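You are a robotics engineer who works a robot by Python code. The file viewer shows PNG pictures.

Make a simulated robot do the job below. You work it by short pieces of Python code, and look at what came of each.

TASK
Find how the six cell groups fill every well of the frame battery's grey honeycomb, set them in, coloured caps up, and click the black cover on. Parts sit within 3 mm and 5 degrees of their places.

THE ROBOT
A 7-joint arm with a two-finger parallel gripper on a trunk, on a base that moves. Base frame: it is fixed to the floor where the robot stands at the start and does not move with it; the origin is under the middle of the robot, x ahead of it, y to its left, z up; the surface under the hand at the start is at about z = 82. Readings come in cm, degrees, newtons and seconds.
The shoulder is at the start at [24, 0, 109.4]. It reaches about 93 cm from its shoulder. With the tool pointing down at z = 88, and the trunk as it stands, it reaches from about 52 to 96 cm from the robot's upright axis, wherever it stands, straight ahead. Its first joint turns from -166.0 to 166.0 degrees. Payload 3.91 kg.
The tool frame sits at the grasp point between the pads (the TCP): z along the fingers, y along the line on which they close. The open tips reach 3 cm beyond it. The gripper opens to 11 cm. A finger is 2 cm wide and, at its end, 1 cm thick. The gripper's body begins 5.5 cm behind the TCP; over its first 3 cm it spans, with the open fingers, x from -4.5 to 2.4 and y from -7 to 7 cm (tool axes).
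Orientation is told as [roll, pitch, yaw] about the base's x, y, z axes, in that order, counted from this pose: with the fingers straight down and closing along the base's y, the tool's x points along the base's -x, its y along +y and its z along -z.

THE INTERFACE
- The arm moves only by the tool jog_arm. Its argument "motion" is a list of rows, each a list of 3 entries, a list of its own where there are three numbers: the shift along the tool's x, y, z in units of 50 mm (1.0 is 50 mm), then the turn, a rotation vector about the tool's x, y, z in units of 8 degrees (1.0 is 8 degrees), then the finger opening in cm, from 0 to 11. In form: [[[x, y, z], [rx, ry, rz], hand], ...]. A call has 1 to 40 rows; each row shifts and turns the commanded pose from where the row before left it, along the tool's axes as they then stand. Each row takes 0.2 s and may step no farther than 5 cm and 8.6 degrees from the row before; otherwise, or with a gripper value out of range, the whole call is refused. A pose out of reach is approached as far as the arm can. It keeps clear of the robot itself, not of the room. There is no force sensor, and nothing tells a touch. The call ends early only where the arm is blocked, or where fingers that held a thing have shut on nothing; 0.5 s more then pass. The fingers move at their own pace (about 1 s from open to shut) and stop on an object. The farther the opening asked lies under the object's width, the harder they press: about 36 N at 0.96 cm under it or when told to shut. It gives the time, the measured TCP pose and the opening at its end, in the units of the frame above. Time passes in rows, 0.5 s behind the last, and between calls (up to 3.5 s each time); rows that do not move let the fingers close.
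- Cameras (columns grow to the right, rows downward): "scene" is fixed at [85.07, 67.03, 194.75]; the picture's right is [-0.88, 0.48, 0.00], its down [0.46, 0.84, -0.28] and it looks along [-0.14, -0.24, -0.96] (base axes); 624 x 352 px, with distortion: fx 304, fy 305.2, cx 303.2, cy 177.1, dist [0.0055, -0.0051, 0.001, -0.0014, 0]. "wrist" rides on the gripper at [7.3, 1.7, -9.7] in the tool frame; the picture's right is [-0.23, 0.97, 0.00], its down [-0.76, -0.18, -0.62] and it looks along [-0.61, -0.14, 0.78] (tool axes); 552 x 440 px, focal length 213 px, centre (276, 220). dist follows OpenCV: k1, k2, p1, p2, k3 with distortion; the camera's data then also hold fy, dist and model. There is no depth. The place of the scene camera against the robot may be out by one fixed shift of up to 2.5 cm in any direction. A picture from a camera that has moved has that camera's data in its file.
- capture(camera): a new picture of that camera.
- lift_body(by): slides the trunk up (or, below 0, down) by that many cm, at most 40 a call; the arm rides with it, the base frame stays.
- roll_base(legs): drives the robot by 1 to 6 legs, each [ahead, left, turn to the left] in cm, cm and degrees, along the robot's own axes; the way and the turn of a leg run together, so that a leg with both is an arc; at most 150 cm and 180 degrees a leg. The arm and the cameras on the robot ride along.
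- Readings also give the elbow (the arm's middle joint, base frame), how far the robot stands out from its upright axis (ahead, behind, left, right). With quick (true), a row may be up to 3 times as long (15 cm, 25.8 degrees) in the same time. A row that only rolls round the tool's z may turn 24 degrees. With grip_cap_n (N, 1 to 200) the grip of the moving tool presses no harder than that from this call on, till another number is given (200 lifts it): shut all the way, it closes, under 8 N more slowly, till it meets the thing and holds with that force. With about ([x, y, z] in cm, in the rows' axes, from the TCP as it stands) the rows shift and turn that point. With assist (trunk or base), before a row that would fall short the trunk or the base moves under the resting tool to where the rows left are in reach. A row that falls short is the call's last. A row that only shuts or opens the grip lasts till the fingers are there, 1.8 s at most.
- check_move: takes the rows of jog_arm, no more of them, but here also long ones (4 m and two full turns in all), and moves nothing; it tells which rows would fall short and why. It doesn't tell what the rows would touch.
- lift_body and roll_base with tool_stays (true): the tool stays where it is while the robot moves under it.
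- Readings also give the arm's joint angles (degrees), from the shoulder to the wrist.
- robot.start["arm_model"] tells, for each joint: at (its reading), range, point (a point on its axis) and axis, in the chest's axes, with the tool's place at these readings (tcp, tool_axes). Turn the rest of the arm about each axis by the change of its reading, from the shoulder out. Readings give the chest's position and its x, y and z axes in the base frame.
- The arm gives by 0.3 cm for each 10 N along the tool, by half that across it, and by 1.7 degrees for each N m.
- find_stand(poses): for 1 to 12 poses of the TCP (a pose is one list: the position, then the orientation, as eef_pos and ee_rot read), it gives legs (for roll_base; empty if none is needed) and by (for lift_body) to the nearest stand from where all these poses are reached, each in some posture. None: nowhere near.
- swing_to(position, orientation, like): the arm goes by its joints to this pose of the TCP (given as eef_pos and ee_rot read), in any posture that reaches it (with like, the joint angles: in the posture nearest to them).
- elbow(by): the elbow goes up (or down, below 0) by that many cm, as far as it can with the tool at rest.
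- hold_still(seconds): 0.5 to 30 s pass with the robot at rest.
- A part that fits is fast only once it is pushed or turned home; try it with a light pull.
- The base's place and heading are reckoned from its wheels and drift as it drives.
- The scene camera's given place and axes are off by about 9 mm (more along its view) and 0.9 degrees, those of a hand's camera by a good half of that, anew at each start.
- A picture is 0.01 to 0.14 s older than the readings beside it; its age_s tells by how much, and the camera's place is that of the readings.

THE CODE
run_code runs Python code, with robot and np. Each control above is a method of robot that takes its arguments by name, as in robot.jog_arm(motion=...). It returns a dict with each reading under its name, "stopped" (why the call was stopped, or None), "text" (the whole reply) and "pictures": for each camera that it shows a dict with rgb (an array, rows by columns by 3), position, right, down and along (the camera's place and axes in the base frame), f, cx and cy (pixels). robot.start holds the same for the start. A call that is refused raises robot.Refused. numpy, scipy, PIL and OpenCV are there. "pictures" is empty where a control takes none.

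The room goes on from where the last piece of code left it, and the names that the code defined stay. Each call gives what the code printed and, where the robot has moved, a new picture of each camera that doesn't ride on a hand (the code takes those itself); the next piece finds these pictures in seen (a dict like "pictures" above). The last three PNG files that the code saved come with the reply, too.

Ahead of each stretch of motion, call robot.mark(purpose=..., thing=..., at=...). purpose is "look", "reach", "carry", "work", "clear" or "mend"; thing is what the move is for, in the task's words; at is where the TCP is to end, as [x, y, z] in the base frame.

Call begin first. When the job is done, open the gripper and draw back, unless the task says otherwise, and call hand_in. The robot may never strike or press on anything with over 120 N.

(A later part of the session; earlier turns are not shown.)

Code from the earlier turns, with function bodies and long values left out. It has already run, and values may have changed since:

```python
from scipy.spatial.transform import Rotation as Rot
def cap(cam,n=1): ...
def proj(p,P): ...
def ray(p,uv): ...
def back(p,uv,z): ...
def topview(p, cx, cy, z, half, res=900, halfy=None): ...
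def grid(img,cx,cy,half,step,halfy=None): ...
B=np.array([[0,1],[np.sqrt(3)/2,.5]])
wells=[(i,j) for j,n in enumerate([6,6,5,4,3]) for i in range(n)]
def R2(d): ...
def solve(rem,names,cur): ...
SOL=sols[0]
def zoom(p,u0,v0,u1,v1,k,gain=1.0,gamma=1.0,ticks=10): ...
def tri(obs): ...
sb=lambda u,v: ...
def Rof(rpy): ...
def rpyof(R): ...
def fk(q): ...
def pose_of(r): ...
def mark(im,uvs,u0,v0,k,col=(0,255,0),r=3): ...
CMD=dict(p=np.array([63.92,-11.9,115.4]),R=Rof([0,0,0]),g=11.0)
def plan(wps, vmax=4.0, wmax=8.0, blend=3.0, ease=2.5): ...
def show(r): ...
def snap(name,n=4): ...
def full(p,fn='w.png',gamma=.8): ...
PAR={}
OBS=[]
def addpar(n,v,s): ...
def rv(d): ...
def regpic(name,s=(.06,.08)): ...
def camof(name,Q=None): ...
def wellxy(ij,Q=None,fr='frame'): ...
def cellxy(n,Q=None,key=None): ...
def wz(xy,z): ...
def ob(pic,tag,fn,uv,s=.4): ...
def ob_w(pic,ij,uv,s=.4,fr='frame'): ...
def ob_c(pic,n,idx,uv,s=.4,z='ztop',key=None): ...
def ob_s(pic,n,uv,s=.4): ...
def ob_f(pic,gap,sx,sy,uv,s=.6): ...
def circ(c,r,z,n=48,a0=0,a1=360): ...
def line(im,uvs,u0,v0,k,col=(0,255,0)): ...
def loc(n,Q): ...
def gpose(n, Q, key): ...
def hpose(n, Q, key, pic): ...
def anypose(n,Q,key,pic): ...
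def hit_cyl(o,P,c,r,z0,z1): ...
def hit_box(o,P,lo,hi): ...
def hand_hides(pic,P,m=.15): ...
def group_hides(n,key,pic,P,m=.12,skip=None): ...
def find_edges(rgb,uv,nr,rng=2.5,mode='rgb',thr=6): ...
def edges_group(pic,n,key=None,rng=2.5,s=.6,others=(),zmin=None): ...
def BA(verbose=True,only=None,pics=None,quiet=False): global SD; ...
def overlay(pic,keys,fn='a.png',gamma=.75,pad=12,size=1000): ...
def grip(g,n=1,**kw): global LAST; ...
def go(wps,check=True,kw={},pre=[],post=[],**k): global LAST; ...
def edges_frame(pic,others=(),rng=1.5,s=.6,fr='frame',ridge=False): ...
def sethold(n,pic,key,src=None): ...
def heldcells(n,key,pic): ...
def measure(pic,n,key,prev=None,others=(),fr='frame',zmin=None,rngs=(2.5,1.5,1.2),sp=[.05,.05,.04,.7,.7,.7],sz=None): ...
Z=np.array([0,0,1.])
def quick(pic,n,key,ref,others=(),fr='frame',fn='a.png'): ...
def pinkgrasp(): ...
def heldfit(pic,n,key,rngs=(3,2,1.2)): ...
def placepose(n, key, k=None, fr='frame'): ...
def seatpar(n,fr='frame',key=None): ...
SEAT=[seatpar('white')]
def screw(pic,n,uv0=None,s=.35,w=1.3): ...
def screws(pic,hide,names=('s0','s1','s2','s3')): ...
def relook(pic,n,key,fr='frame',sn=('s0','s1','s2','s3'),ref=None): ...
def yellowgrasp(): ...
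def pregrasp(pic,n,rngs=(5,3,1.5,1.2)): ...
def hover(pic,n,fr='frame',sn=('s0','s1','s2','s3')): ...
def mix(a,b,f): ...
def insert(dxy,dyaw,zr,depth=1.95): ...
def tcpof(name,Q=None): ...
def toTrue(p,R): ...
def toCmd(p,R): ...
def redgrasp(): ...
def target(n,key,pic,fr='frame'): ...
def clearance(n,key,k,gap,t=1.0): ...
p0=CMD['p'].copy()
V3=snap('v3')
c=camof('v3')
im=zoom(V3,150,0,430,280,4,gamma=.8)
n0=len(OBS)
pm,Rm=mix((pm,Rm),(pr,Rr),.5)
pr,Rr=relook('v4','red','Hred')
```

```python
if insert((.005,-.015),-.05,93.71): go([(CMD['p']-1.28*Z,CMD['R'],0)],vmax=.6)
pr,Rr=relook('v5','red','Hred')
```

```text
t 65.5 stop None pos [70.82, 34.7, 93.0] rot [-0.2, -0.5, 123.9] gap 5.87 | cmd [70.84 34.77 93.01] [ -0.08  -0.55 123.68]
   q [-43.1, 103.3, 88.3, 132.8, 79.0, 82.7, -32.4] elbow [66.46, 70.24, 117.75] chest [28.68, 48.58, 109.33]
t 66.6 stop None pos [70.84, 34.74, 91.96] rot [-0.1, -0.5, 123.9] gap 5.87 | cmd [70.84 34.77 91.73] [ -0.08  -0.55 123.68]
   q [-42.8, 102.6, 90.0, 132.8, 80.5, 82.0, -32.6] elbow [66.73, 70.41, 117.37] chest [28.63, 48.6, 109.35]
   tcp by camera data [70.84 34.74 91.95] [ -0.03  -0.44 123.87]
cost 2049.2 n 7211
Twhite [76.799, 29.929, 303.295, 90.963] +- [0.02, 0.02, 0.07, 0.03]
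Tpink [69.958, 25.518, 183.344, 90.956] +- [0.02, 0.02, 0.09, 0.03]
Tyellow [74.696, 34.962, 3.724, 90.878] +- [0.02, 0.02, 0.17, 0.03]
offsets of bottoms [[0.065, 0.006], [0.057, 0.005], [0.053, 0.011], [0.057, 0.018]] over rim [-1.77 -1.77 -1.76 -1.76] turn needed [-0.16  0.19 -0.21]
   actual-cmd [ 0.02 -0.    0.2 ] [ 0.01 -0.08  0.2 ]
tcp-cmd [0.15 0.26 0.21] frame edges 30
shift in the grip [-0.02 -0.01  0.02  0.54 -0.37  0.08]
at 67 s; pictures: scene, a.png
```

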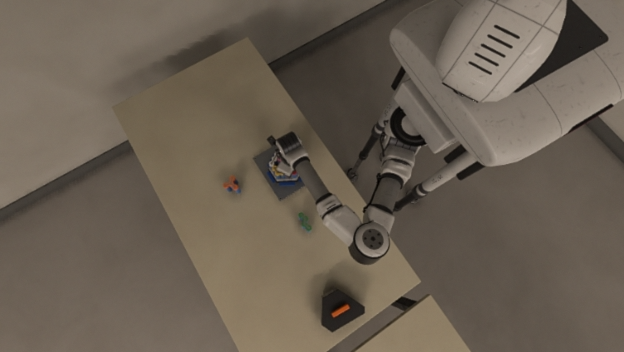

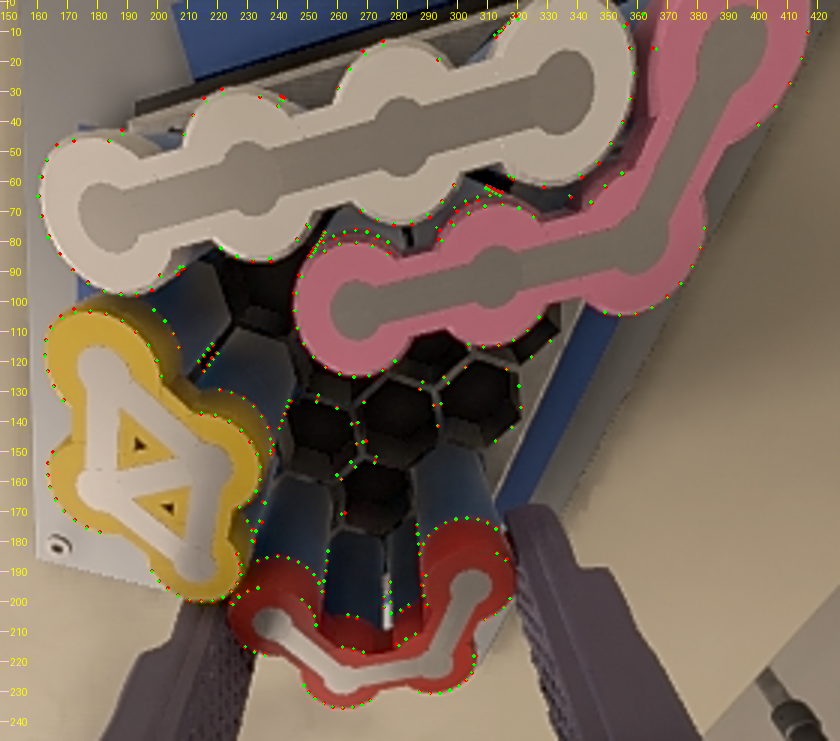

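```python
SEAT.append(seatpar('red'))
def onplane(pic,uv,x):
    c=camof(pic); p,R=tcpof(pic); o=R.T@(c['position']-p); d=ray(c,uv)@R; return o+d*((x-o[0])/d[...,0])[...,None]
print(onplane('w2',[(305.4,171.3),(316,169.2),(321,170.5),(325,179),(328.5,190.5),(338,191),(346,214),(355,228),(363,246)],.95))
print(onplane('w3',[(284.5,176),(296,173.5),(301,178),(304.5,195.5),(311.5,196),(316,217),(326.5,255)],.95))
p=PAR['pitch'][0]
G_=np.array([(4,1),(3,1),(3,0),(2,0)])@B*p; com=G_.mean(0)
oth=np.array([w_ for n in('white','pink','yellow','red') for w_ in SOL[n]])@B*p
for th in(5,10,15,20):
    u=R2(th)@[1,0]; v=R2(th)@[0,1]; a=(G_-com)@u; l=(G_-com)@v; hw=a[1]+.925
    def cl(P,hw,t=1.0):
        a=np.abs((P-com)@u); l=np.abs((P-com)@v); return (np.hypot(np.maximum(l-1,0),np.maximum(np.abs(a-hw-t/2)-t/2,0))-.925).min()
    print(th,'width',round(2*hw,2),'contact offset',l[1].round(2),'own',cl(G_[[0,3]],hw).round(2),'others',cl(oth,hw).round(2),cl(oth,hw+.25).round(2))
```

```text
[[ 0.95  2.4   3.01]
 [ 0.95  3.08  3.01]
 [ 0.95  3.35  2.71]
 [ 0.95  3.39  1.57]
 [ 0.95  3.35  0.3 ]
 [ 0.95  3.81  0.08]
 [ 0.95  3.72 -1.9 ]
 [ 0.95  3.83 -2.9 ]
 [ 0.95  3.83 -3.95]]
[[ 0.95  1.02  2.94]
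 [ 0.95  1.78  2.97]
 [ 0.95  2.04  2.25]
 [ 0.95  2.04  0.24]
 [ 0.95  2.4   0.07]
 [ 0.95  2.36 -1.75]
 [ 0.95  2.41 -4.13]]
5 width 3.7 contact offset 0.43 own 0.72 others 0.33 0.42
10 width 3.77 contact offset 0.35 own 0.55 others 0.51 0.38
15 width 3.82 contact offset 0.26 own 0.37 others 0.56 0.31
20 width 3.86 contact offset 0.18 own 0.19 others 0.47 0.22
at 67 s; pictures: none, as the robot has not moved
```

```python
def greengrasp(): return toCmd(wz(cellxy('green').mean(0),90.1),Rof([0,0,PAR['green'][2]+13+90]))
g,Rg=greengrasp(); print(g,rpyof(Rg))
p0=CMD['p'].copy(); R_=CMD['R'].copy()
robot.mark(purpose='clear',thing='red cell group',at=(p0+5*Z).tolist())
grip(6.8)
robot.mark(purpose='reach',thing='green cell group',at=g.tolist())
go([(p0+5*Z,R_,6.8),(p0+[.5,2,6.3],R_,6.8),(g+7*Z,Rg,6),(g+4.2*Z,Rg,6)],vmax=3.2)
pregrasp('v6','green',(4,2,1.2)); g,Rg=greengrasp(); print(g,rpyof(Rg),toCmd(*tcpof('v6'))[0],PAR['stand'])
```

```text
[76.09 54.04 90.06] [  0.07   0.05 123.74]
t 67.4 stop None pos [70.82, 34.86, 91.61] rot [0.0, -0.4, 123.8] gap 6.76 | cmd [70.84 34.77 91.73] [ -0.08  -0.55 123.68]
   q [-42.9, 102.4, 90.3, 132.9, 80.9, 81.7, -32.6] elbow [66.77, 70.48, 116.92] chest [28.66, 48.58, 109.33]
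t 70.2 stop None pos [76.1, 54.04, 94.13] rot [0.1, 0.0, 123.9] gap 6.05 | cmd [76.09 54.04 94.26] [  0.07   0.05 123.74]
   q [-72.3, 97.9, 84.9, 127.6, 80.6, 89.2, 1.2] elbow [52.83, 81.96, 114.3] chest [28.68, 48.58, 109.32]
   tcp by camera data [76.11 54.15 94.02] [  0.17  -0.03 123.76]
cost 2091.8 n 7353
mount [0.168, 0.098, 0.035, -0.24, -0.38, -0.771] +- [0.02, 0.01, 0.02, 0.03, 0.04, 0.05]
ztop [88.934] +- [0.03]
green [76.318, 56.952, 20.504] +- [0.04, 0.04, 0.15]
Pv6 [0.0, 0.012, 0.012, 0.004, -0.004, -0.03] +- [0.04, 0.04, 0.04, 0.07, 0.07, 0.08]
tcp-cmd [ 0.31  0.27 -0.07] [  0.06  -0.07 123.29]
[76.08 54.03 90.06] [  0.07   0.05 124.01] [76.1  54.09 94.15] [ 0.11  0.25  0.01  0.08 -0.03 -0.51]
at 70 s; pictures: scene, w.png, a.png
```

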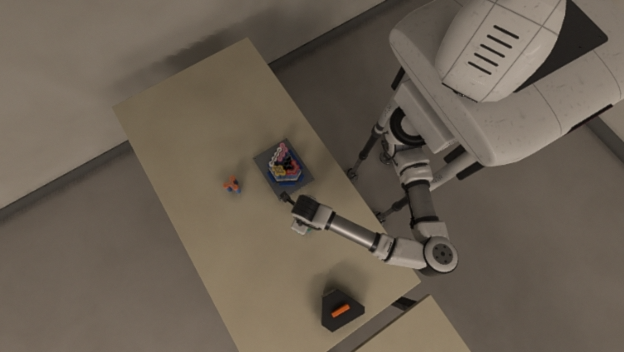

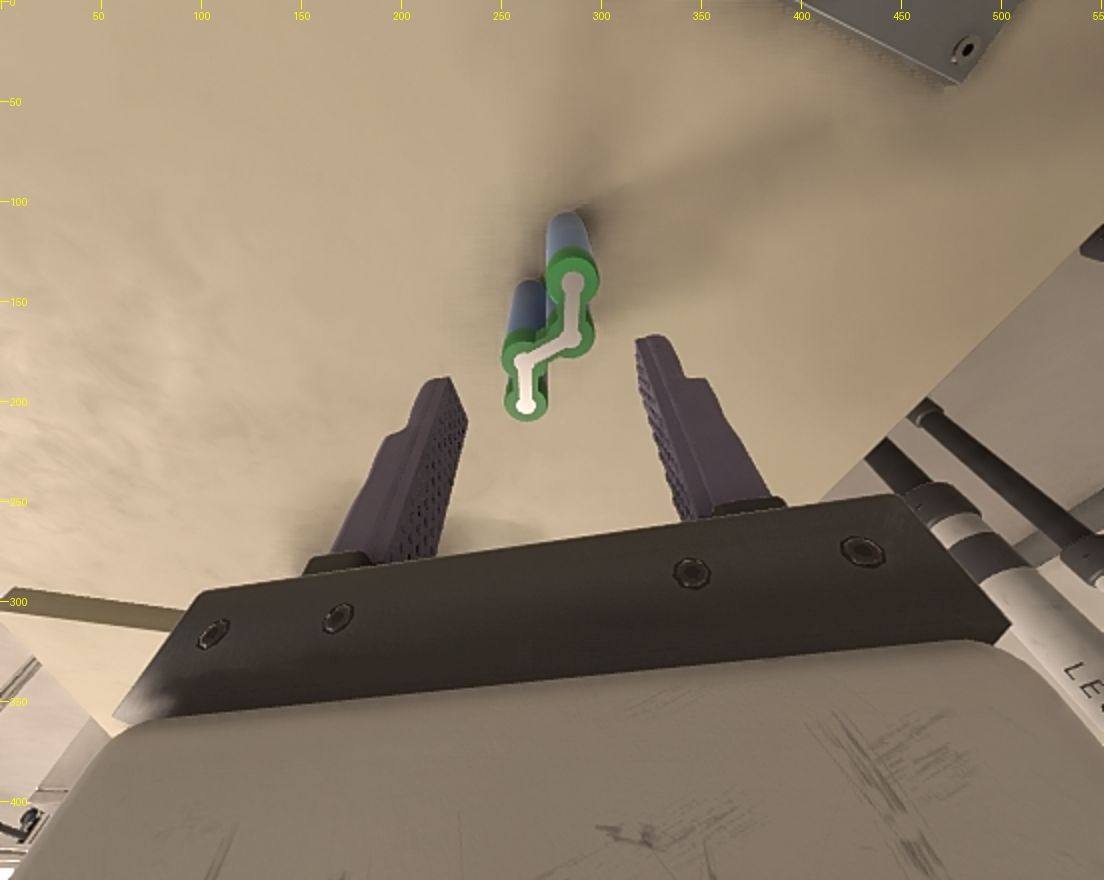

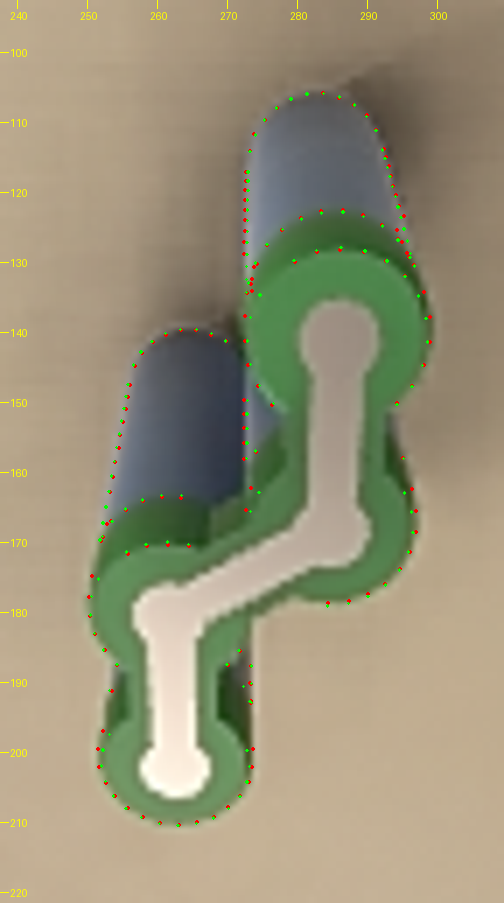

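```python
go([(g,Rg,5.0)],vmax=2,post=[0])
V7=snap('v7'); regpic('v7'); sethold('green','v7','Ggreen'); heldfit('v7','green','Ggreen',(4,3,2,1.2)); overlay('v7',['Ggreen'],pad=30)
print(clearance('green','Ggreen',0,3.8),clearance('green','Ggreen',0,4.4))
```

```text
t 72.9 stop None pos [76.12, 54.15, 89.92] rot [0.0, 0.0, 123.9] gap 3.75 | cmd [76.08 54.03 90.06] [  0.07   0.05 124.01]
   q [-72.0, 94.8, 90.3, 128.3, 86.5, 86.8, 0.6] elbow [52.84, 81.93, 112.19] chest [28.67, 48.58, 109.28]
   tcp by camera data [76.12 54.17 90.01] [  0.     0.03 123.71]
Ggreen [  -0.06    0.07   -1.1     0.      0.   -102.79]
Ggreen [-0.059, -0.001, -1.08, 0.346, 0.074, -102.389] [0.01 0.01 0.02 0.13 0.13 0.17]
[('white', 2.67), ('pink', 1.16), ('yellow', 0.62), ('red', 0.58)] [('white', 2.63), ('pink', 1.16), ('yellow', 0.32), ('red', 0.86)]
at 73 s; pictures: scene, a.png
```

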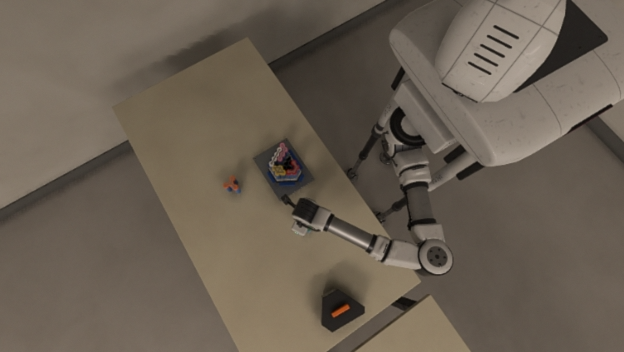

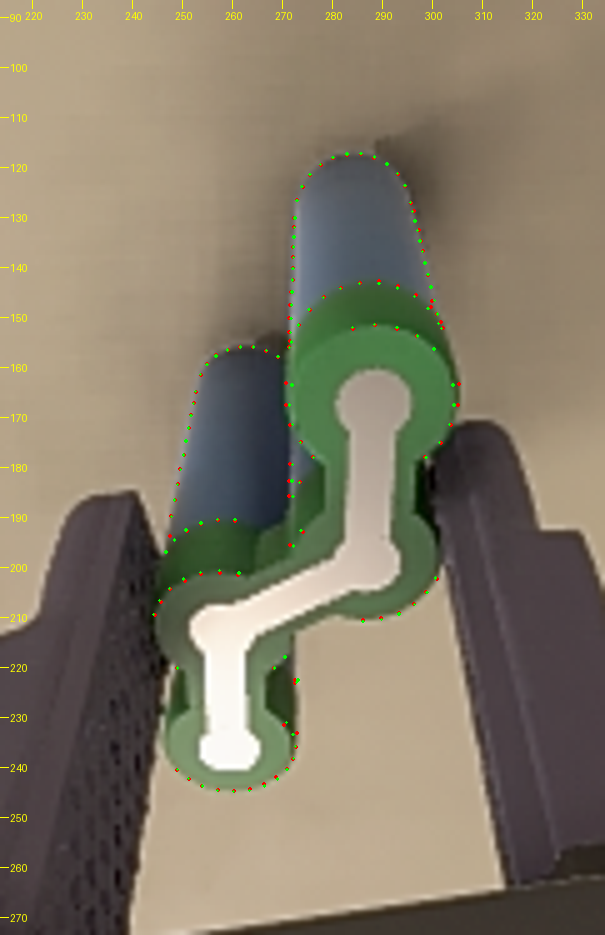

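```python
pr,Rr=toCmd(*placepose('green','Ggreen',0)); print(pr,rpyof(Rr))
robot.mark(purpose='carry',thing='green cell group',at=(pr-1.75*Z).tolist())
p0=CMD['p'].copy()
go([(p0+4*Z,CMD['R'],0),([75.2,50.5,100.8],[0,0,120],0),(pr+7.2*Z,Rr,0),(pr+5.9*Z,Rr,0)],vmax=3,wmax=8)
def hover(pic,n,k):
    p=snap(pic); full(p); regpic(pic)
    addpar('H'+n,PAR['G'+n],[.1,.05,.05,.3,.6,3]); heldfit(pic,n,'H'+n,(2.5,1.5,1)); print('G',PAR['G'+n])
    measure(pic,n,'H'+n,others=SEAT,rngs=(1.8,1.2,1))
    pr,Rr=target(n,'H'+n,pic); pm,Rm=toCmd(*placepose(n,'H'+n,k)); print(pr,rpyof(Rr),pm,rpyof(Rm)); return mix((pm,Rm),(pr,Rr),.35)
pm,Rm=hover('v8','green',0)
```

```text
[70.32 31.92 93.7 ] [ -0.29  -0.   106.38]
t 76.0 stop None pos [70.33, 31.96, 99.56] rot [-0.4, -0.3, 106.5] gap 3.75 | cmd [70.32 31.92 99.6 ] [ -0.29  -0.   106.38]
   q [-39.3, 108.0, 79.4, 129.1, 69.8, 87.1, -16.7] elbow [67.1, 67.98, 121.08] chest [28.69, 48.57, 109.28]
   tcp by camera data [70.29 31.91 99.56] [ -0.3   -0.31 106.49]
Hgreen [-0.087, 0.012, -1.05, 0.065, 0.406, -102.629] [0.02 0.01 0.02 0.13 0.16 0.18]
G [  -0.06   -0.     -1.08    0.35    0.07 -102.39]
cost 2258.4 n 7921
mount [0.169, 0.099, 0.038, -0.238, -0.383, -0.765] +- [0.02, 0.01, 0.02, 0.03, 0.03, 0.05]
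zh [85.805] +- [0.03]
frame [69.965, 25.477, 3.474] +- [0.02, 0.02, 0.07]
Pv8 [0.019, -0.0, -0.06, 0.004, -0.021, -0.078] +- [0.03, 0.03, 0.03, 0.07, 0.07, 0.06]
Hgreen [-0.086, 0.012, -1.055, 0.065, 0.398, -102.637] +- [0.02, 0.01, 0.03, 0.14, 0.16, 0.18]
edges 110 17
offsets of bottoms [[0.061, -0.017], [0.053, -0.018], [0.048, -0.011], [0.04, -0.011]] over rim [5.84 5.84 5.83 5.82] turn needed [-0.08  0.36  0.23]
   actual-cmd [ 0.02  0.01 -0.09] [0.31 0.   0.04]
offsets of bottoms [[0.061, -0.017], [0.053, -0.018], [0.048, -0.011], [0.04, -0.011]] over rim [5.84 5.84 5.83 5.82] turn needed [-0.08  0.36  0.23]
   actual-cmd [ 0.02  0.01 -0.09] [0.31 0.   0.04]
[70.31 31.94 93.77] [  0.08  -0.03 106.61] [70.33 31.94 93.68] [ -0.    -0.33 106.65]
at 76 s; pictures: scene, w.png, a.png
```

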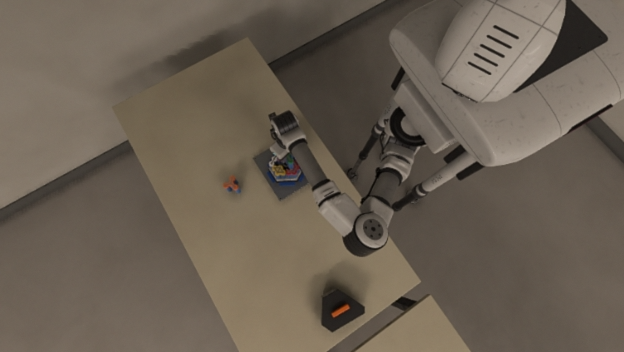

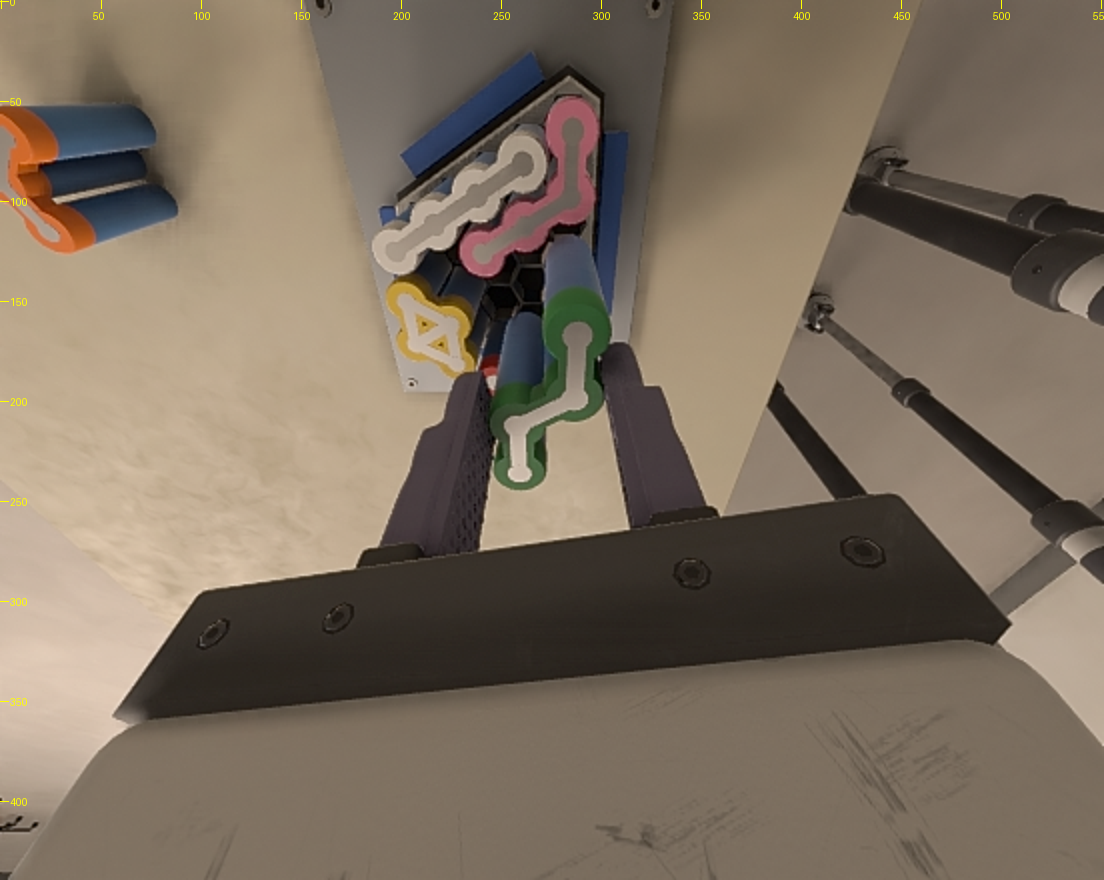

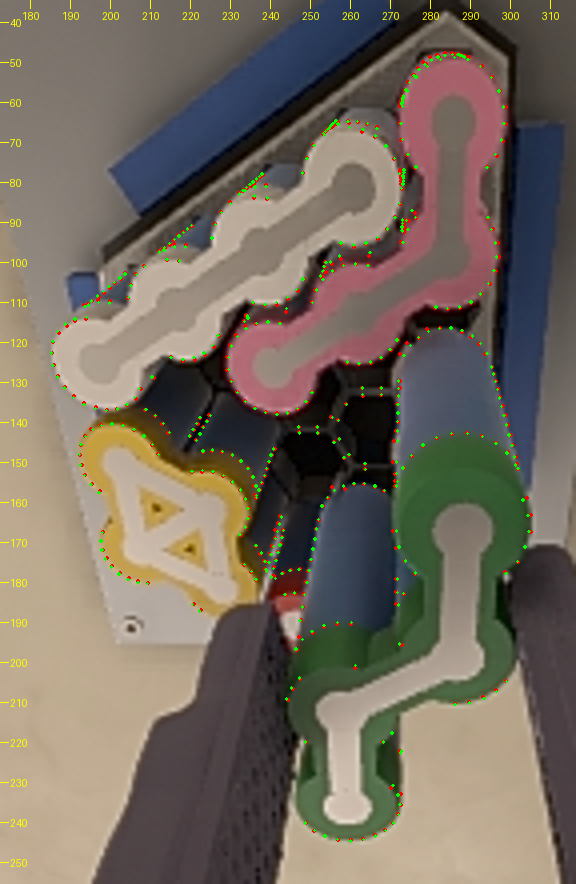

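```python
go([(pm+5.4*Z,Rm,0),(pm+.45*Z,Rm,0)],vmax=1.1)
pr,Rr=relook('v9','green','Hgreen'); print(pr,rpyof(Rr))
```

```text
t 78.0 stop None pos [70.27, 32.05, 94.06] rot [-0.4, -0.3, 106.6] gap 3.75 | cmd [70.32 31.94 94.16] [  0.02  -0.22 106.64]
   q [-38.3, 104.3, 86.8, 131.5, 77.4, 83.3, -18.7] elbow [68.44, 67.69, 118.23] chest [28.76, 48.62, 109.32]
   tcp by camera data [70.11 31.95 94.01] [ -0.33  -0.23 106.55]
cost 2385.8 n 8197
Twhite [76.8, 29.932, 303.279, 90.95] +- [0.02, 0.02, 0.07, 0.02]
Tpink [69.962, 25.512, 183.4, 90.963] +- [0.02, 0.02, 0.08, 0.03]
Tyellow [74.706, 34.966, 3.603, 90.883] +- [0.02, 0.02, 0.15, 0.03]
Tred [69.525, 33.627, 243.962, 90.828] +- [0.04, 0.08, 0.82, 0.08]
offsets of bottoms [[-0.034, 0.053], [-0.043, 0.053], [-0.049, 0.061], [-0.058, 0.06]] over rim [0.39 0.39 0.38 0.38] turn needed [-0.01  0.44  0.26]
   actual-cmd [-0.09  0.06 -0.1 ] [ 0.11 -0.41 -0.21]
tcp-cmd [ 0.01  0.34 -0.1 ] frame edges 2
shift in the grip [-0.02 -0.    0.04  0.11  0.46 -0.02]
[70.43 31.89 93.78] [  0.45  -0.34 106.9 ]
at 78 s; pictures: scene, a.png
```

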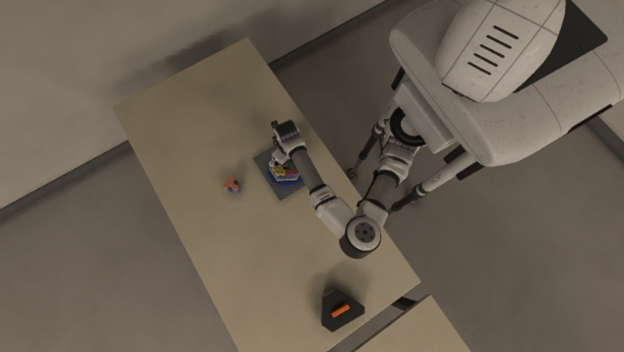

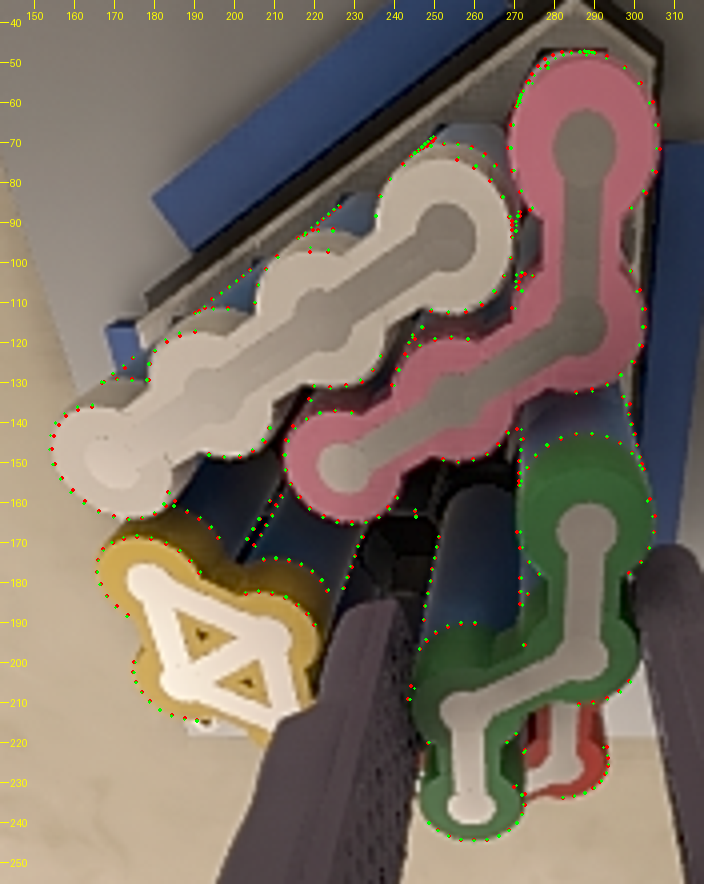

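```python
if insert((.03,-.04),.15,93.73): go([(CMD['p']-1.3*Z,CMD['R'],0)],vmax=.6)
pr,Rr=relook('v10','green','Hgreen')
```

```text
t 79.3 stop None pos [70.3, 31.94, 93.03] rot [0.2, -0.4, 106.7] gap 3.75 | cmd [70.35 31.9  93.03] [  0.02  -0.22 106.79]
   q [-38.0, 103.4, 88.5, 131.4, 78.7, 82.5, -18.8] elbow [68.04, 67.91, 118.12] chest [28.77, 48.62, 109.32]
t 80.5 stop None pos [70.32, 31.97, 91.97] rot [-0.1, -0.2, 106.7] gap 3.75 | cmd [70.35 31.9  91.73] [  0.02  -0.22 106.79]
   q [-37.9, 102.8, 90.1, 131.7, 80.4, 81.7, -19.2] elbow [68.57, 67.71, 117.14] chest [28.72, 48.63, 109.34]
   tcp by camera data [70.15 31.95 91.83] [ -0.03  -0.16 106.73]
cost 2531.5 n 8477
Twhite [76.8, 29.932, 303.272, 90.944] +- [0.02, 0.02, 0.07, 0.02]
Tpink [69.964, 25.509, 183.418, 90.964] +- [0.02, 0.02, 0.08, 0.02]
Tyellow [74.707, 34.966, 3.615, 90.894] +- [0.02, 0.02, 0.15, 0.03]
Tred [69.543, 33.643, 243.897, 90.84] +- [0.02, 0.05, 0.42, 0.05]
offsets of bottoms [[0.031, 0.03], [0.03, 0.03], [0.029, 0.031], [0.028, 0.031]] over rim [-1.77 -1.76 -1.77 -1.76] turn needed [0.16 0.23 0.04]
   actual-cmd [-0.03  0.08  0.17] [-0.05 -0.18 -0.12]
tcp-cmd [0.08 0.38 0.17] frame edges 0
shift in the grip [ 0.02 -0.01  0.   -0.66  0.01 -0.15]
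at 81 s; pictures: scene, a.png
```

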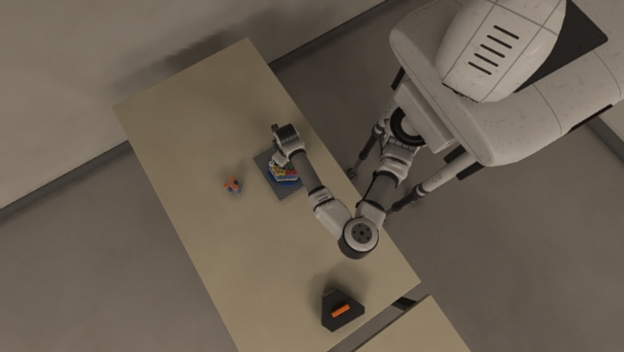

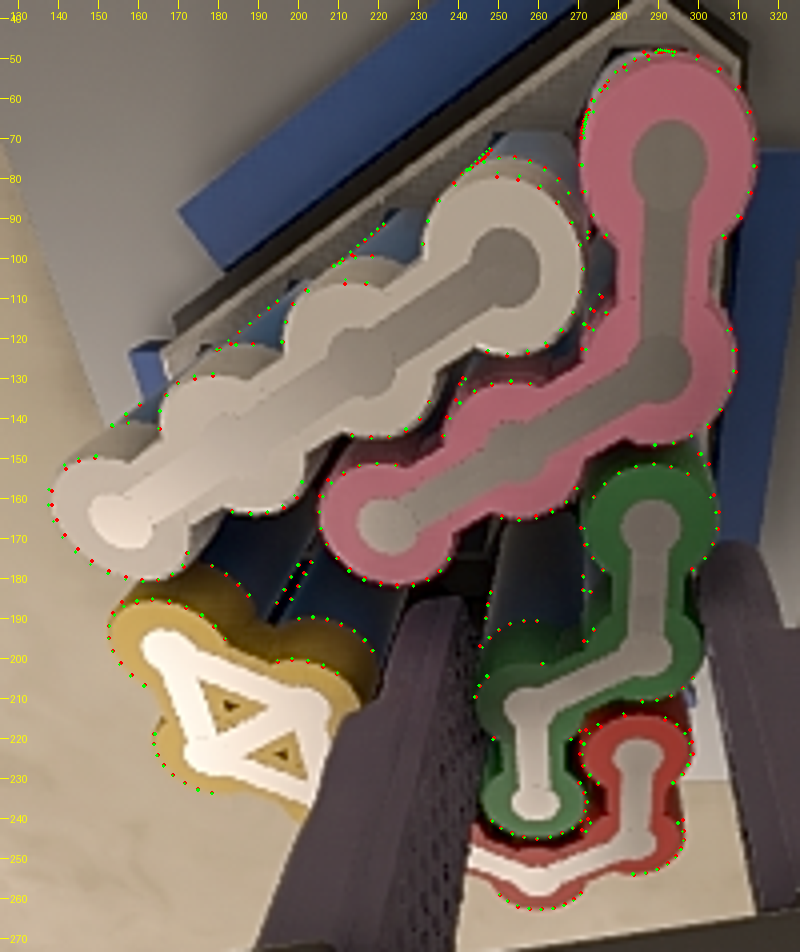

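```python
SEAT.append(seatpar('green'))
cS=camof('S0')
cv_=back(cS,[(322,297.3),(337.6,288.8),(363.8,306),(364,312.5),(332,331.7),(321.3,324.2)],89.7); print(cv_)
d=np.roll(cv_,-1,0)-cv_; print(np.degrees(np.arctan2(d[:,1],d[:,0])),np.linalg.norm(d,axis=1))
print(back(cS,[(332,315.2),(348,305.7)],91.7))
def chk(wps):
    rows=[];p0,Rp=CMD['p'],CMD['R']
    for p,y in wps:
        R=Rof([0,0,y]); p=np.array(p,float)
        rows.append([(Rp.T@(p-p0)/5).tolist(),(np.degrees(Rot.from_matrix(Rp.T@R).as_rotvec())/8).tolist(),4]); p0,Rp=p,R
    print(robot.check_move(motion=rows)['text'])
chk([([70.3,32,99],106),([73,32,99],63),([79.8,84.1,99],1),([79.8,84.1,93],1),([79.8,84.1,104],1),([73,32,104],94),([73,32,95],94)])
chk([([70.3,32,99],106),([73,32,99],123),([79.8,84.1,99],181),([79.8,84.1,93],181),([79.8,84.1,104],181),([73,32,104],274),([73,32,95],274)])
```

```text
[[83.68 78.97 89.7 ]
 [77.82 79.25 89.7 ]
 [73.03 88.02 89.7 ]
 [74.03 89.71 89.7 ]
 [86.06 89.43 89.7 ]
 [87.96 85.84 89.7 ]]
[ 177.24  118.61   59.42   -1.35  -62.12 -121.88] [ 5.87  9.99  1.96 12.03  4.06  8.09]
[[83.59 84.91 91.7 ]
 [77.65 85.04 91.7 ]]
would fall short: row 4, 5 (row 4: joint 7 at its end (1 is at the shoulder); short by 1.0 cm and 0.0 degrees; another posture of the arm reaches the last pose; with assist the robot looks for a place from which the rows are in reach)
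would fall short: row 7 (row 7: joint 2, 7 at its end (1 is at the shoulder); short by 2.4 cm and 1.0 degrees; another posture of the arm reaches the last pose; with assist the robot looks for a place from which the rows are in reach)
at 81 s; pictures: scene
```

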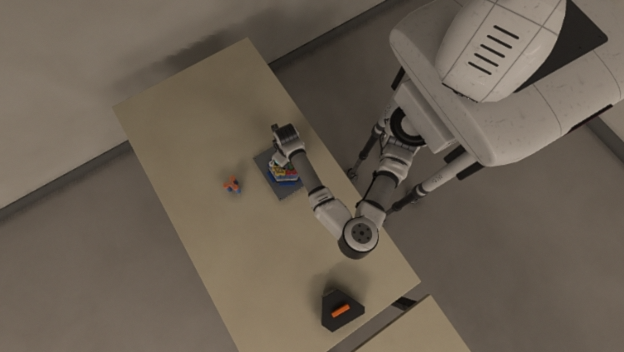

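```python
def orangegrasp():
    c=cellxy('orange'); d=(c[2]-c[0])/PAR['pitch'][0]
    return toCmd(wz(c[0]+.73*d,PAR['ztop'][0]+3-.95),Rof([0,0,np.degrees(np.arctan2(d[1],d[0]))+90]))
g,Rg=orangegrasp(); print(g,rpyof(Rg))
p0=CMD['p'].copy(); R_=CMD['R'].copy()
robot.mark(purpose='clear',thing='green cell group',at=(p0+5*Z).tolist())
grip(4.3)
robot.mark(purpose='reach',thing='orange cell group',at=g.tolist())
go([(p0+5.5*Z,R_,4.3),(p0+[2,0,6.6],R_,4.3),(g+6.5*Z,Rg,7),(g+3.3*Z,Rg,7)],vmax=2.8,ease=2)
pregrasp('v11','orange',(4,2,1.2)); g,Rg=orangegrasp(); print(g,rpyof(Rg),toCmd(*tcpof('v11'))[0],PAR['stand'])
```

```text
[93.91 28.6  90.95] [ 0.06  0.08 81.28]
t 81.3 stop None pos [70.24, 31.86, 91.71] rot [-0.1, -0.2, 106.7] gap 4.23 | cmd [70.35 31.9  91.73] [  0.02  -0.22 106.79]
   q [-37.8, 102.7, 90.5, 131.8, 80.8, 81.5, -19.3] elbow [68.39, 67.79, 117.15] chest [28.75, 48.62, 109.31]
t 84.6 stop None pos [93.82, 28.59, 94.04] rot [0.3, 0.1, 81.3] gap 7.08 | cmd [93.91 28.6  94.25] [ 0.06  0.08 81.28]
   q [-20.8, 98.4, 91.6, 82.0, 81.3, 89.6, 38.3] elbow [73.2, 58.22, 114.16] chest [28.75, 48.62, 109.32]
   tcp by camera data [93.84 28.63 94.17] [ 0.25  0.06 81.13]
cost 2573.0 n 8651
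mount [0.17, 0.11, 0.037, -0.213, -0.39, -0.742] +- [0.02, 0.01, 0.02, 0.03, 0.03, 0.05]
ztop [88.931] +- [0.03]
orange [93.257, 28.771, 20.713] +- [0.03, 0.03, 0.12]
Pv11 [0.037, 0.033, 0.03, -0.0, 0.026, -0.011] +- [0.03, 0.03, 0.04, 0.07, 0.07, 0.08]
tcp-cmd [ 0.07  0.09 -0.03] [ 0.24  0.01 80.62]
[93.89 28.59 90.95] [ 0.06  0.08 81.29] [93.89 28.64 94.19] [ 0.13  0.27  0.02  0.07 -0.07 -0.58]
at 85 s; pictures: scene, w.png, a.png
```

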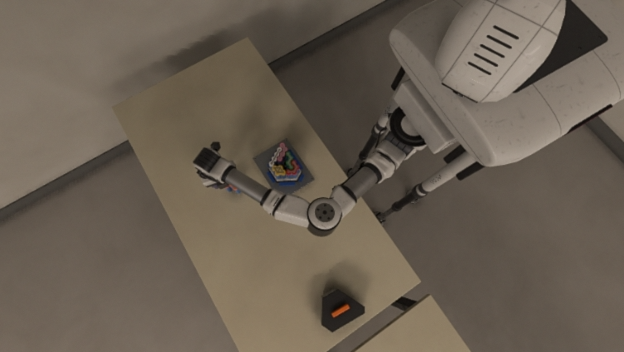

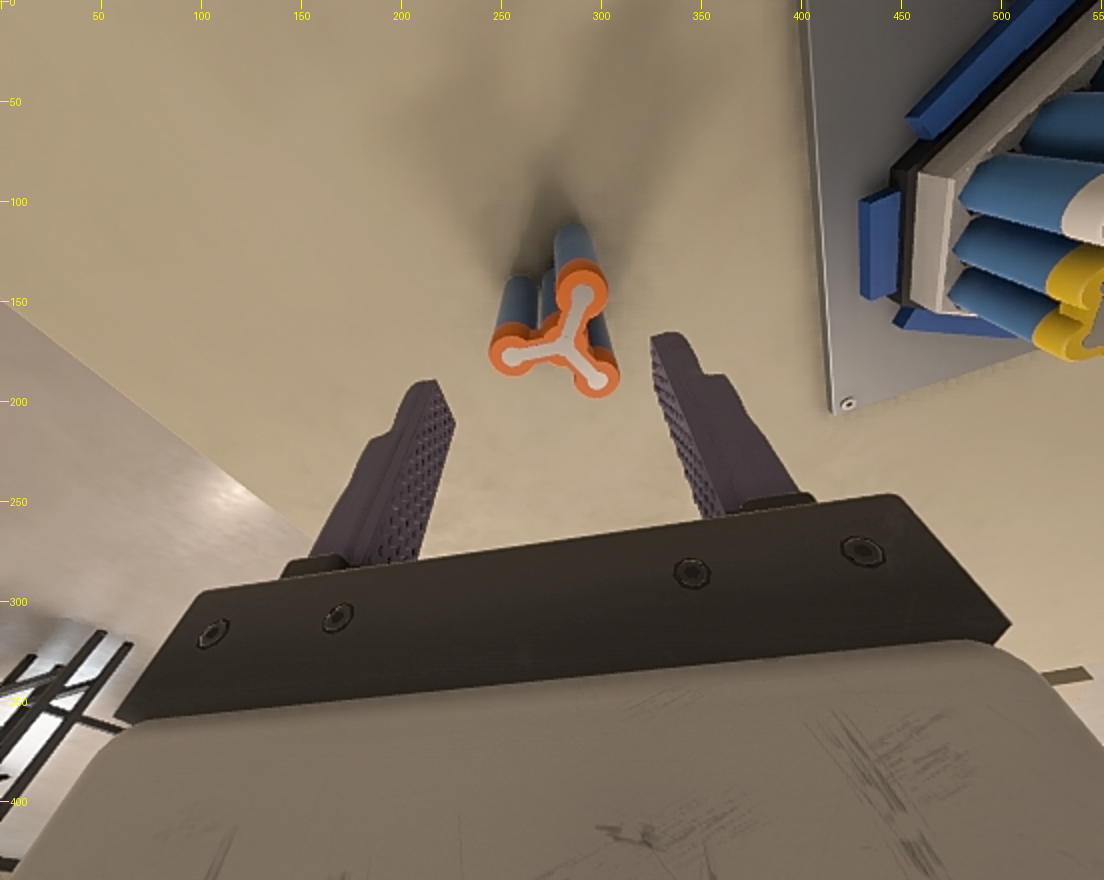

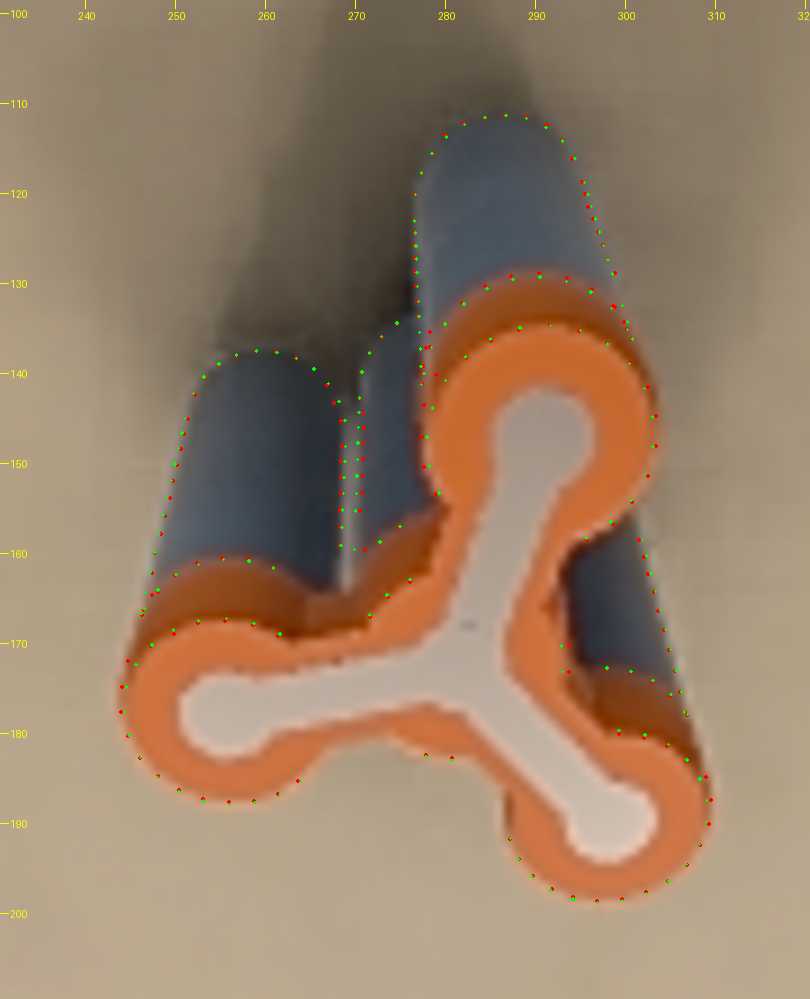

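```python
go([(g+[0,-.04,.1],Rg,5.8)],vmax=1.6,post=[0])
V12=snap('v12'); regpic('v12'); sethold('orange','v12','Gorange'); heldfit('v12','orange','Gorange',(4,3,2,1.2)); overlay('v12',['Gorange'],pad=30)
```

```text
t 91.0 stop None pos [93.62, 28.65, 90.87] rot [0.3, 0.0, 81.4] gap 4.43 | cmd [93.89 28.55 91.05] [ 0.06  0.08 81.29]
   q [-20.8, 96.1, 93.7, 82.8, 83.3, 87.2, 37.7] elbow [73.51, 58.48, 112.9] chest [28.76, 48.62, 109.32]
   tcp by camera data [93.76 28.54 90.82] [ 0.2   0.08 81.33]
Gorange [  0.03   0.59  -2.02   0.     0.   -60.07]
Gorange [0.031, 0.736, -2.041, -0.44, 0.047, -60.101] [0.02 0.01 0.03 0.13 0.14 0.19]
at 92 s; pictures: scene, a.png
```

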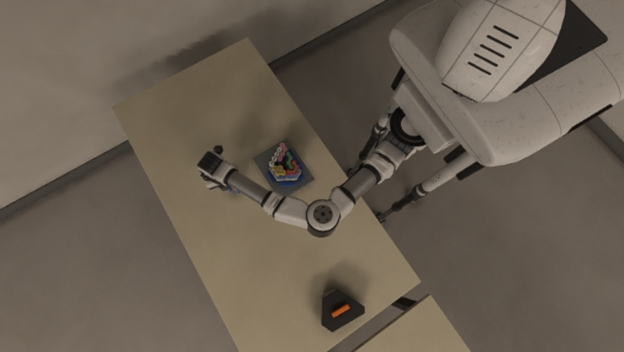

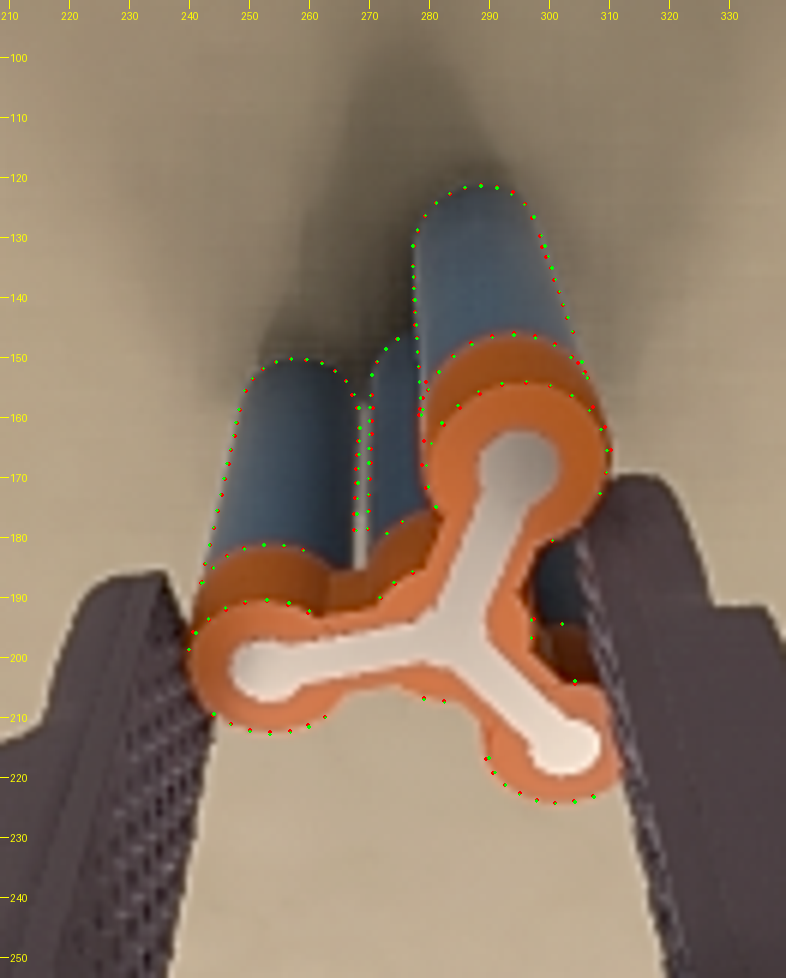

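```python
pr,Rr=toCmd(*placepose('orange','Gorange',0)); print(pr,rpyof(Rr))
robot.mark(purpose='carry',thing='orange cell group',at=(pr-.7*Z).tolist())
p0=CMD['p'].copy()
go([(p0+4*Z,CMD['R'],0),([91,29,101.8],[0,0,78],0),(pr+7.2*Z,Rr,0),(pr+5.9*Z,Rr,0)],vmax=2.6,wmax=8)
pm,Rm=hover('v13','orange',0)
```

```text
[73.67 31.17 94.64] [ 0.47  0.05 64.14]
t 95.3 stop None pos [73.68, 31.39, 100.43] rot [0.6, -0.2, 64.1] gap 4.43 | cmd [ 73.67  31.17 100.54] [ 0.47  0.05 64.14]
   q [-36.5, 103.7, 78.5, 122.4, 71.9, 92.5, 28.8] elbow [68.46, 66.83, 118.56] chest [28.72, 48.53, 109.39]
   tcp by camera data [ 73.6   31.21 100.44] [ 0.67 -0.21 64.14]
Horange [0.025, 0.736, -2.03, -0.422, 0.34, -60.231] [0.02 0.01 0.03 0.12 0.15 0.19]
G [  0.03   0.74  -2.04  -0.44   0.05 -60.1 ]
cost 2759.8 n 9258
mount [0.171, 0.109, 0.034, -0.212, -0.389, -0.742] +- [0.02, 0.01, 0.02, 0.03, 0.03, 0.05]
zh [85.804] +- [0.03]
frame [69.967, 25.479, 3.457] +- [0.02, 0.02, 0.06]
Pv13 [0.009, -0.03, -0.125, -0.031, 0.002, 0.086] +- [0.03, 0.03, 0.03, 0.07, 0.07, 0.06]
Horange [0.026, 0.736, -2.029, -0.421, 0.357, -60.226] +- [0.02, 0.01, 0.03, 0.12, 0.15, 0.2]
edges 144 0
offsets of bottoms [[-0.044, 0.047], [-0.042, 0.047], [-0.045, 0.046], [-0.045, 0.049]] over rim [5.71 5.71 5.7  5.71] turn needed [ 0.   -0.19  0.05]
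   actual-cmd [-0.01  0.05 -0.19] [0.27 0.04 0.07]
offsets of bottoms [[-0.044, 0.047], [-0.042, 0.047], [-0.045, 0.046], [-0.045, 0.049]] over rim [5.71 5.71 5.7  5.71] turn needed [ 0.   -0.19  0.05]
   actual-cmd [-0.01  0.05 -0.19] [0.27 0.04 0.07]
[73.68 31.12 94.83] [ 0.3  -0.04 64.19] [73.67 31.17 94.64] [ 0.45 -0.26 64.26]
at 96 s; pictures: scene, w.png, a.png
```

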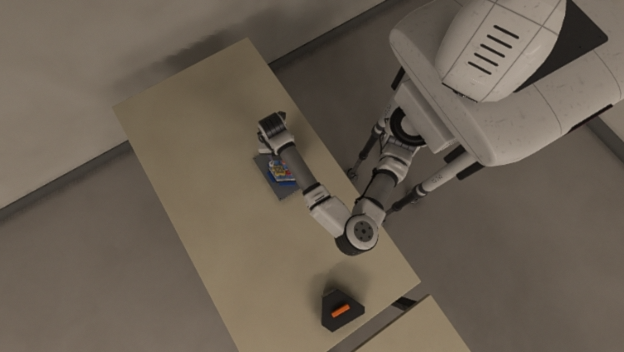

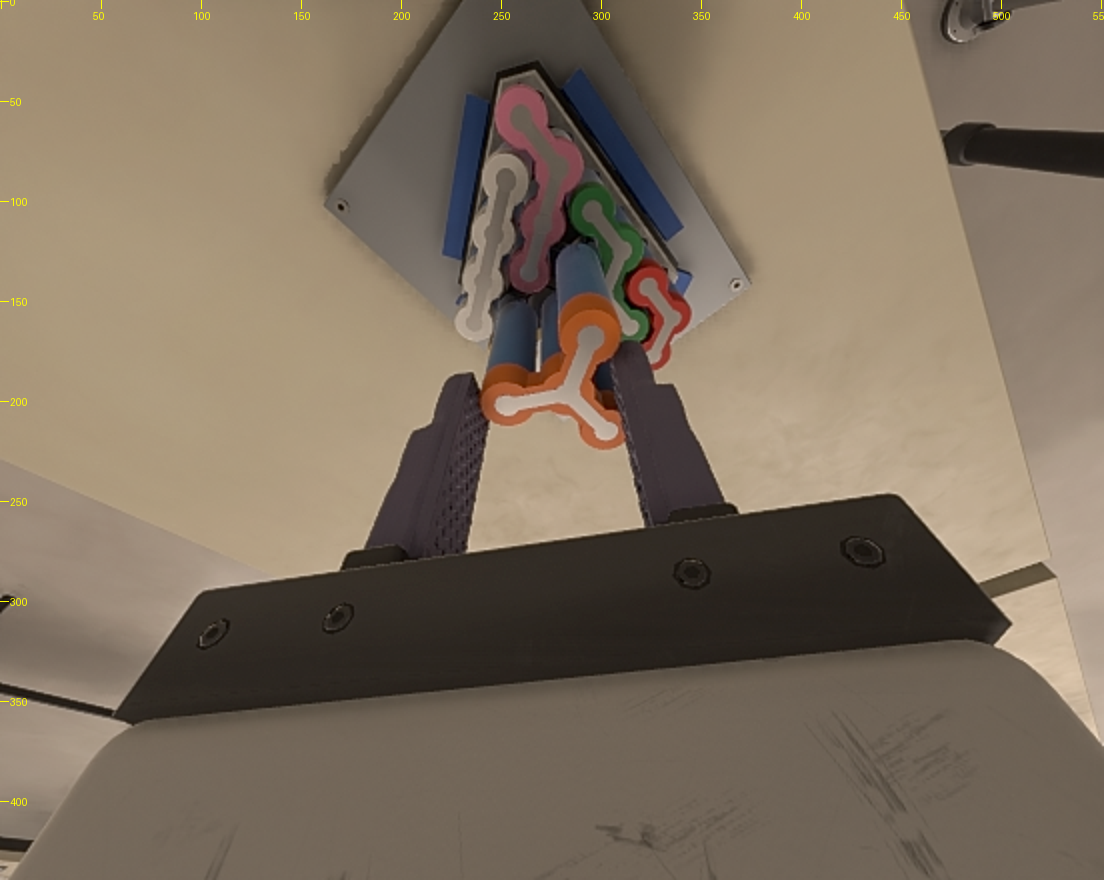

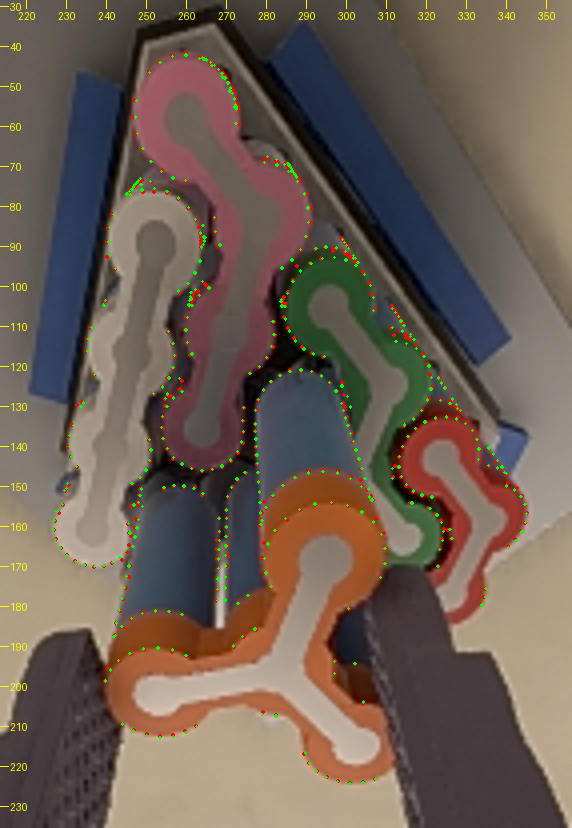

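```python
screws('v13',SEAT+[('orange','Horange')])
go([(pm+5.5*Z,Rm,0),(pm+.45*Z,Rm,0)],vmax=1.0)
pr,Rr=relook('v14','orange','Horange'); print(pr,rpyof(Rr))
```

```text
s1 [169.95 103.23] [0.75 0.  ] True
   s2 [367.97 142.2 ] [-0.3  0.3] True
t 100.0 stop None pos [73.68, 31.3, 95.09] rot [0.5, -0.2, 64.1] gap 4.43 | cmd [73.67 31.16 95.16] [ 0.4  -0.19 64.23]
   q [-36.2, 100.4, 85.1, 124.5, 78.3, 88.5, 27.9] elbow [69.12, 67.05, 116.23] chest [28.71, 48.54, 109.39]
   tcp by camera data [73.62 31.37 94.96] [ 0.65 -0.09 64.15]
   s1 [149.62 114.49] [0.8  0.15] True
   s2 [386.34 158.97] [-0.55  0.3 ] True
cost 2892.1 n 9542
Twhite [76.805, 29.932, 303.278, 90.951] +- [0.02, 0.02, 0.06, 0.02]
Tpink [69.962, 25.51, 183.384, 90.967] +- [0.02, 0.02, 0.08, 0.02]
Tyellow [74.71, 34.97, 3.645, 90.893] +- [0.02, 0.02, 0.14, 0.03]
Tred [69.545, 33.661, 243.681, 90.836] +- [0.02, 0.03, 0.27, 0.04]
Tgreen [71.163, 34.819, 3.471, 90.849] +- [0.03, 0.03, 0.23, 0.06]
offsets of bottoms [[0.057, 0.031], [0.057, 0.031], [0.056, 0.031], [0.056, 0.031]] over rim [0.42 0.41 0.41 0.42] turn needed [ 0.11 -0.14  0.01]
   actual-cmd [ 0.06  0.07 -0.11] [ 0.    0.16 -0.02]
tcp-cmd [ 0.19  0.32 -0.1 ] frame edges 0
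shift in the grip [-0.03  0.01  0.07  0.23  0.75  0.07]
[73.59 31.11 94.74] [ 0.32 -0.35 64.24]
at 101 s; pictures: scene, a.png
```

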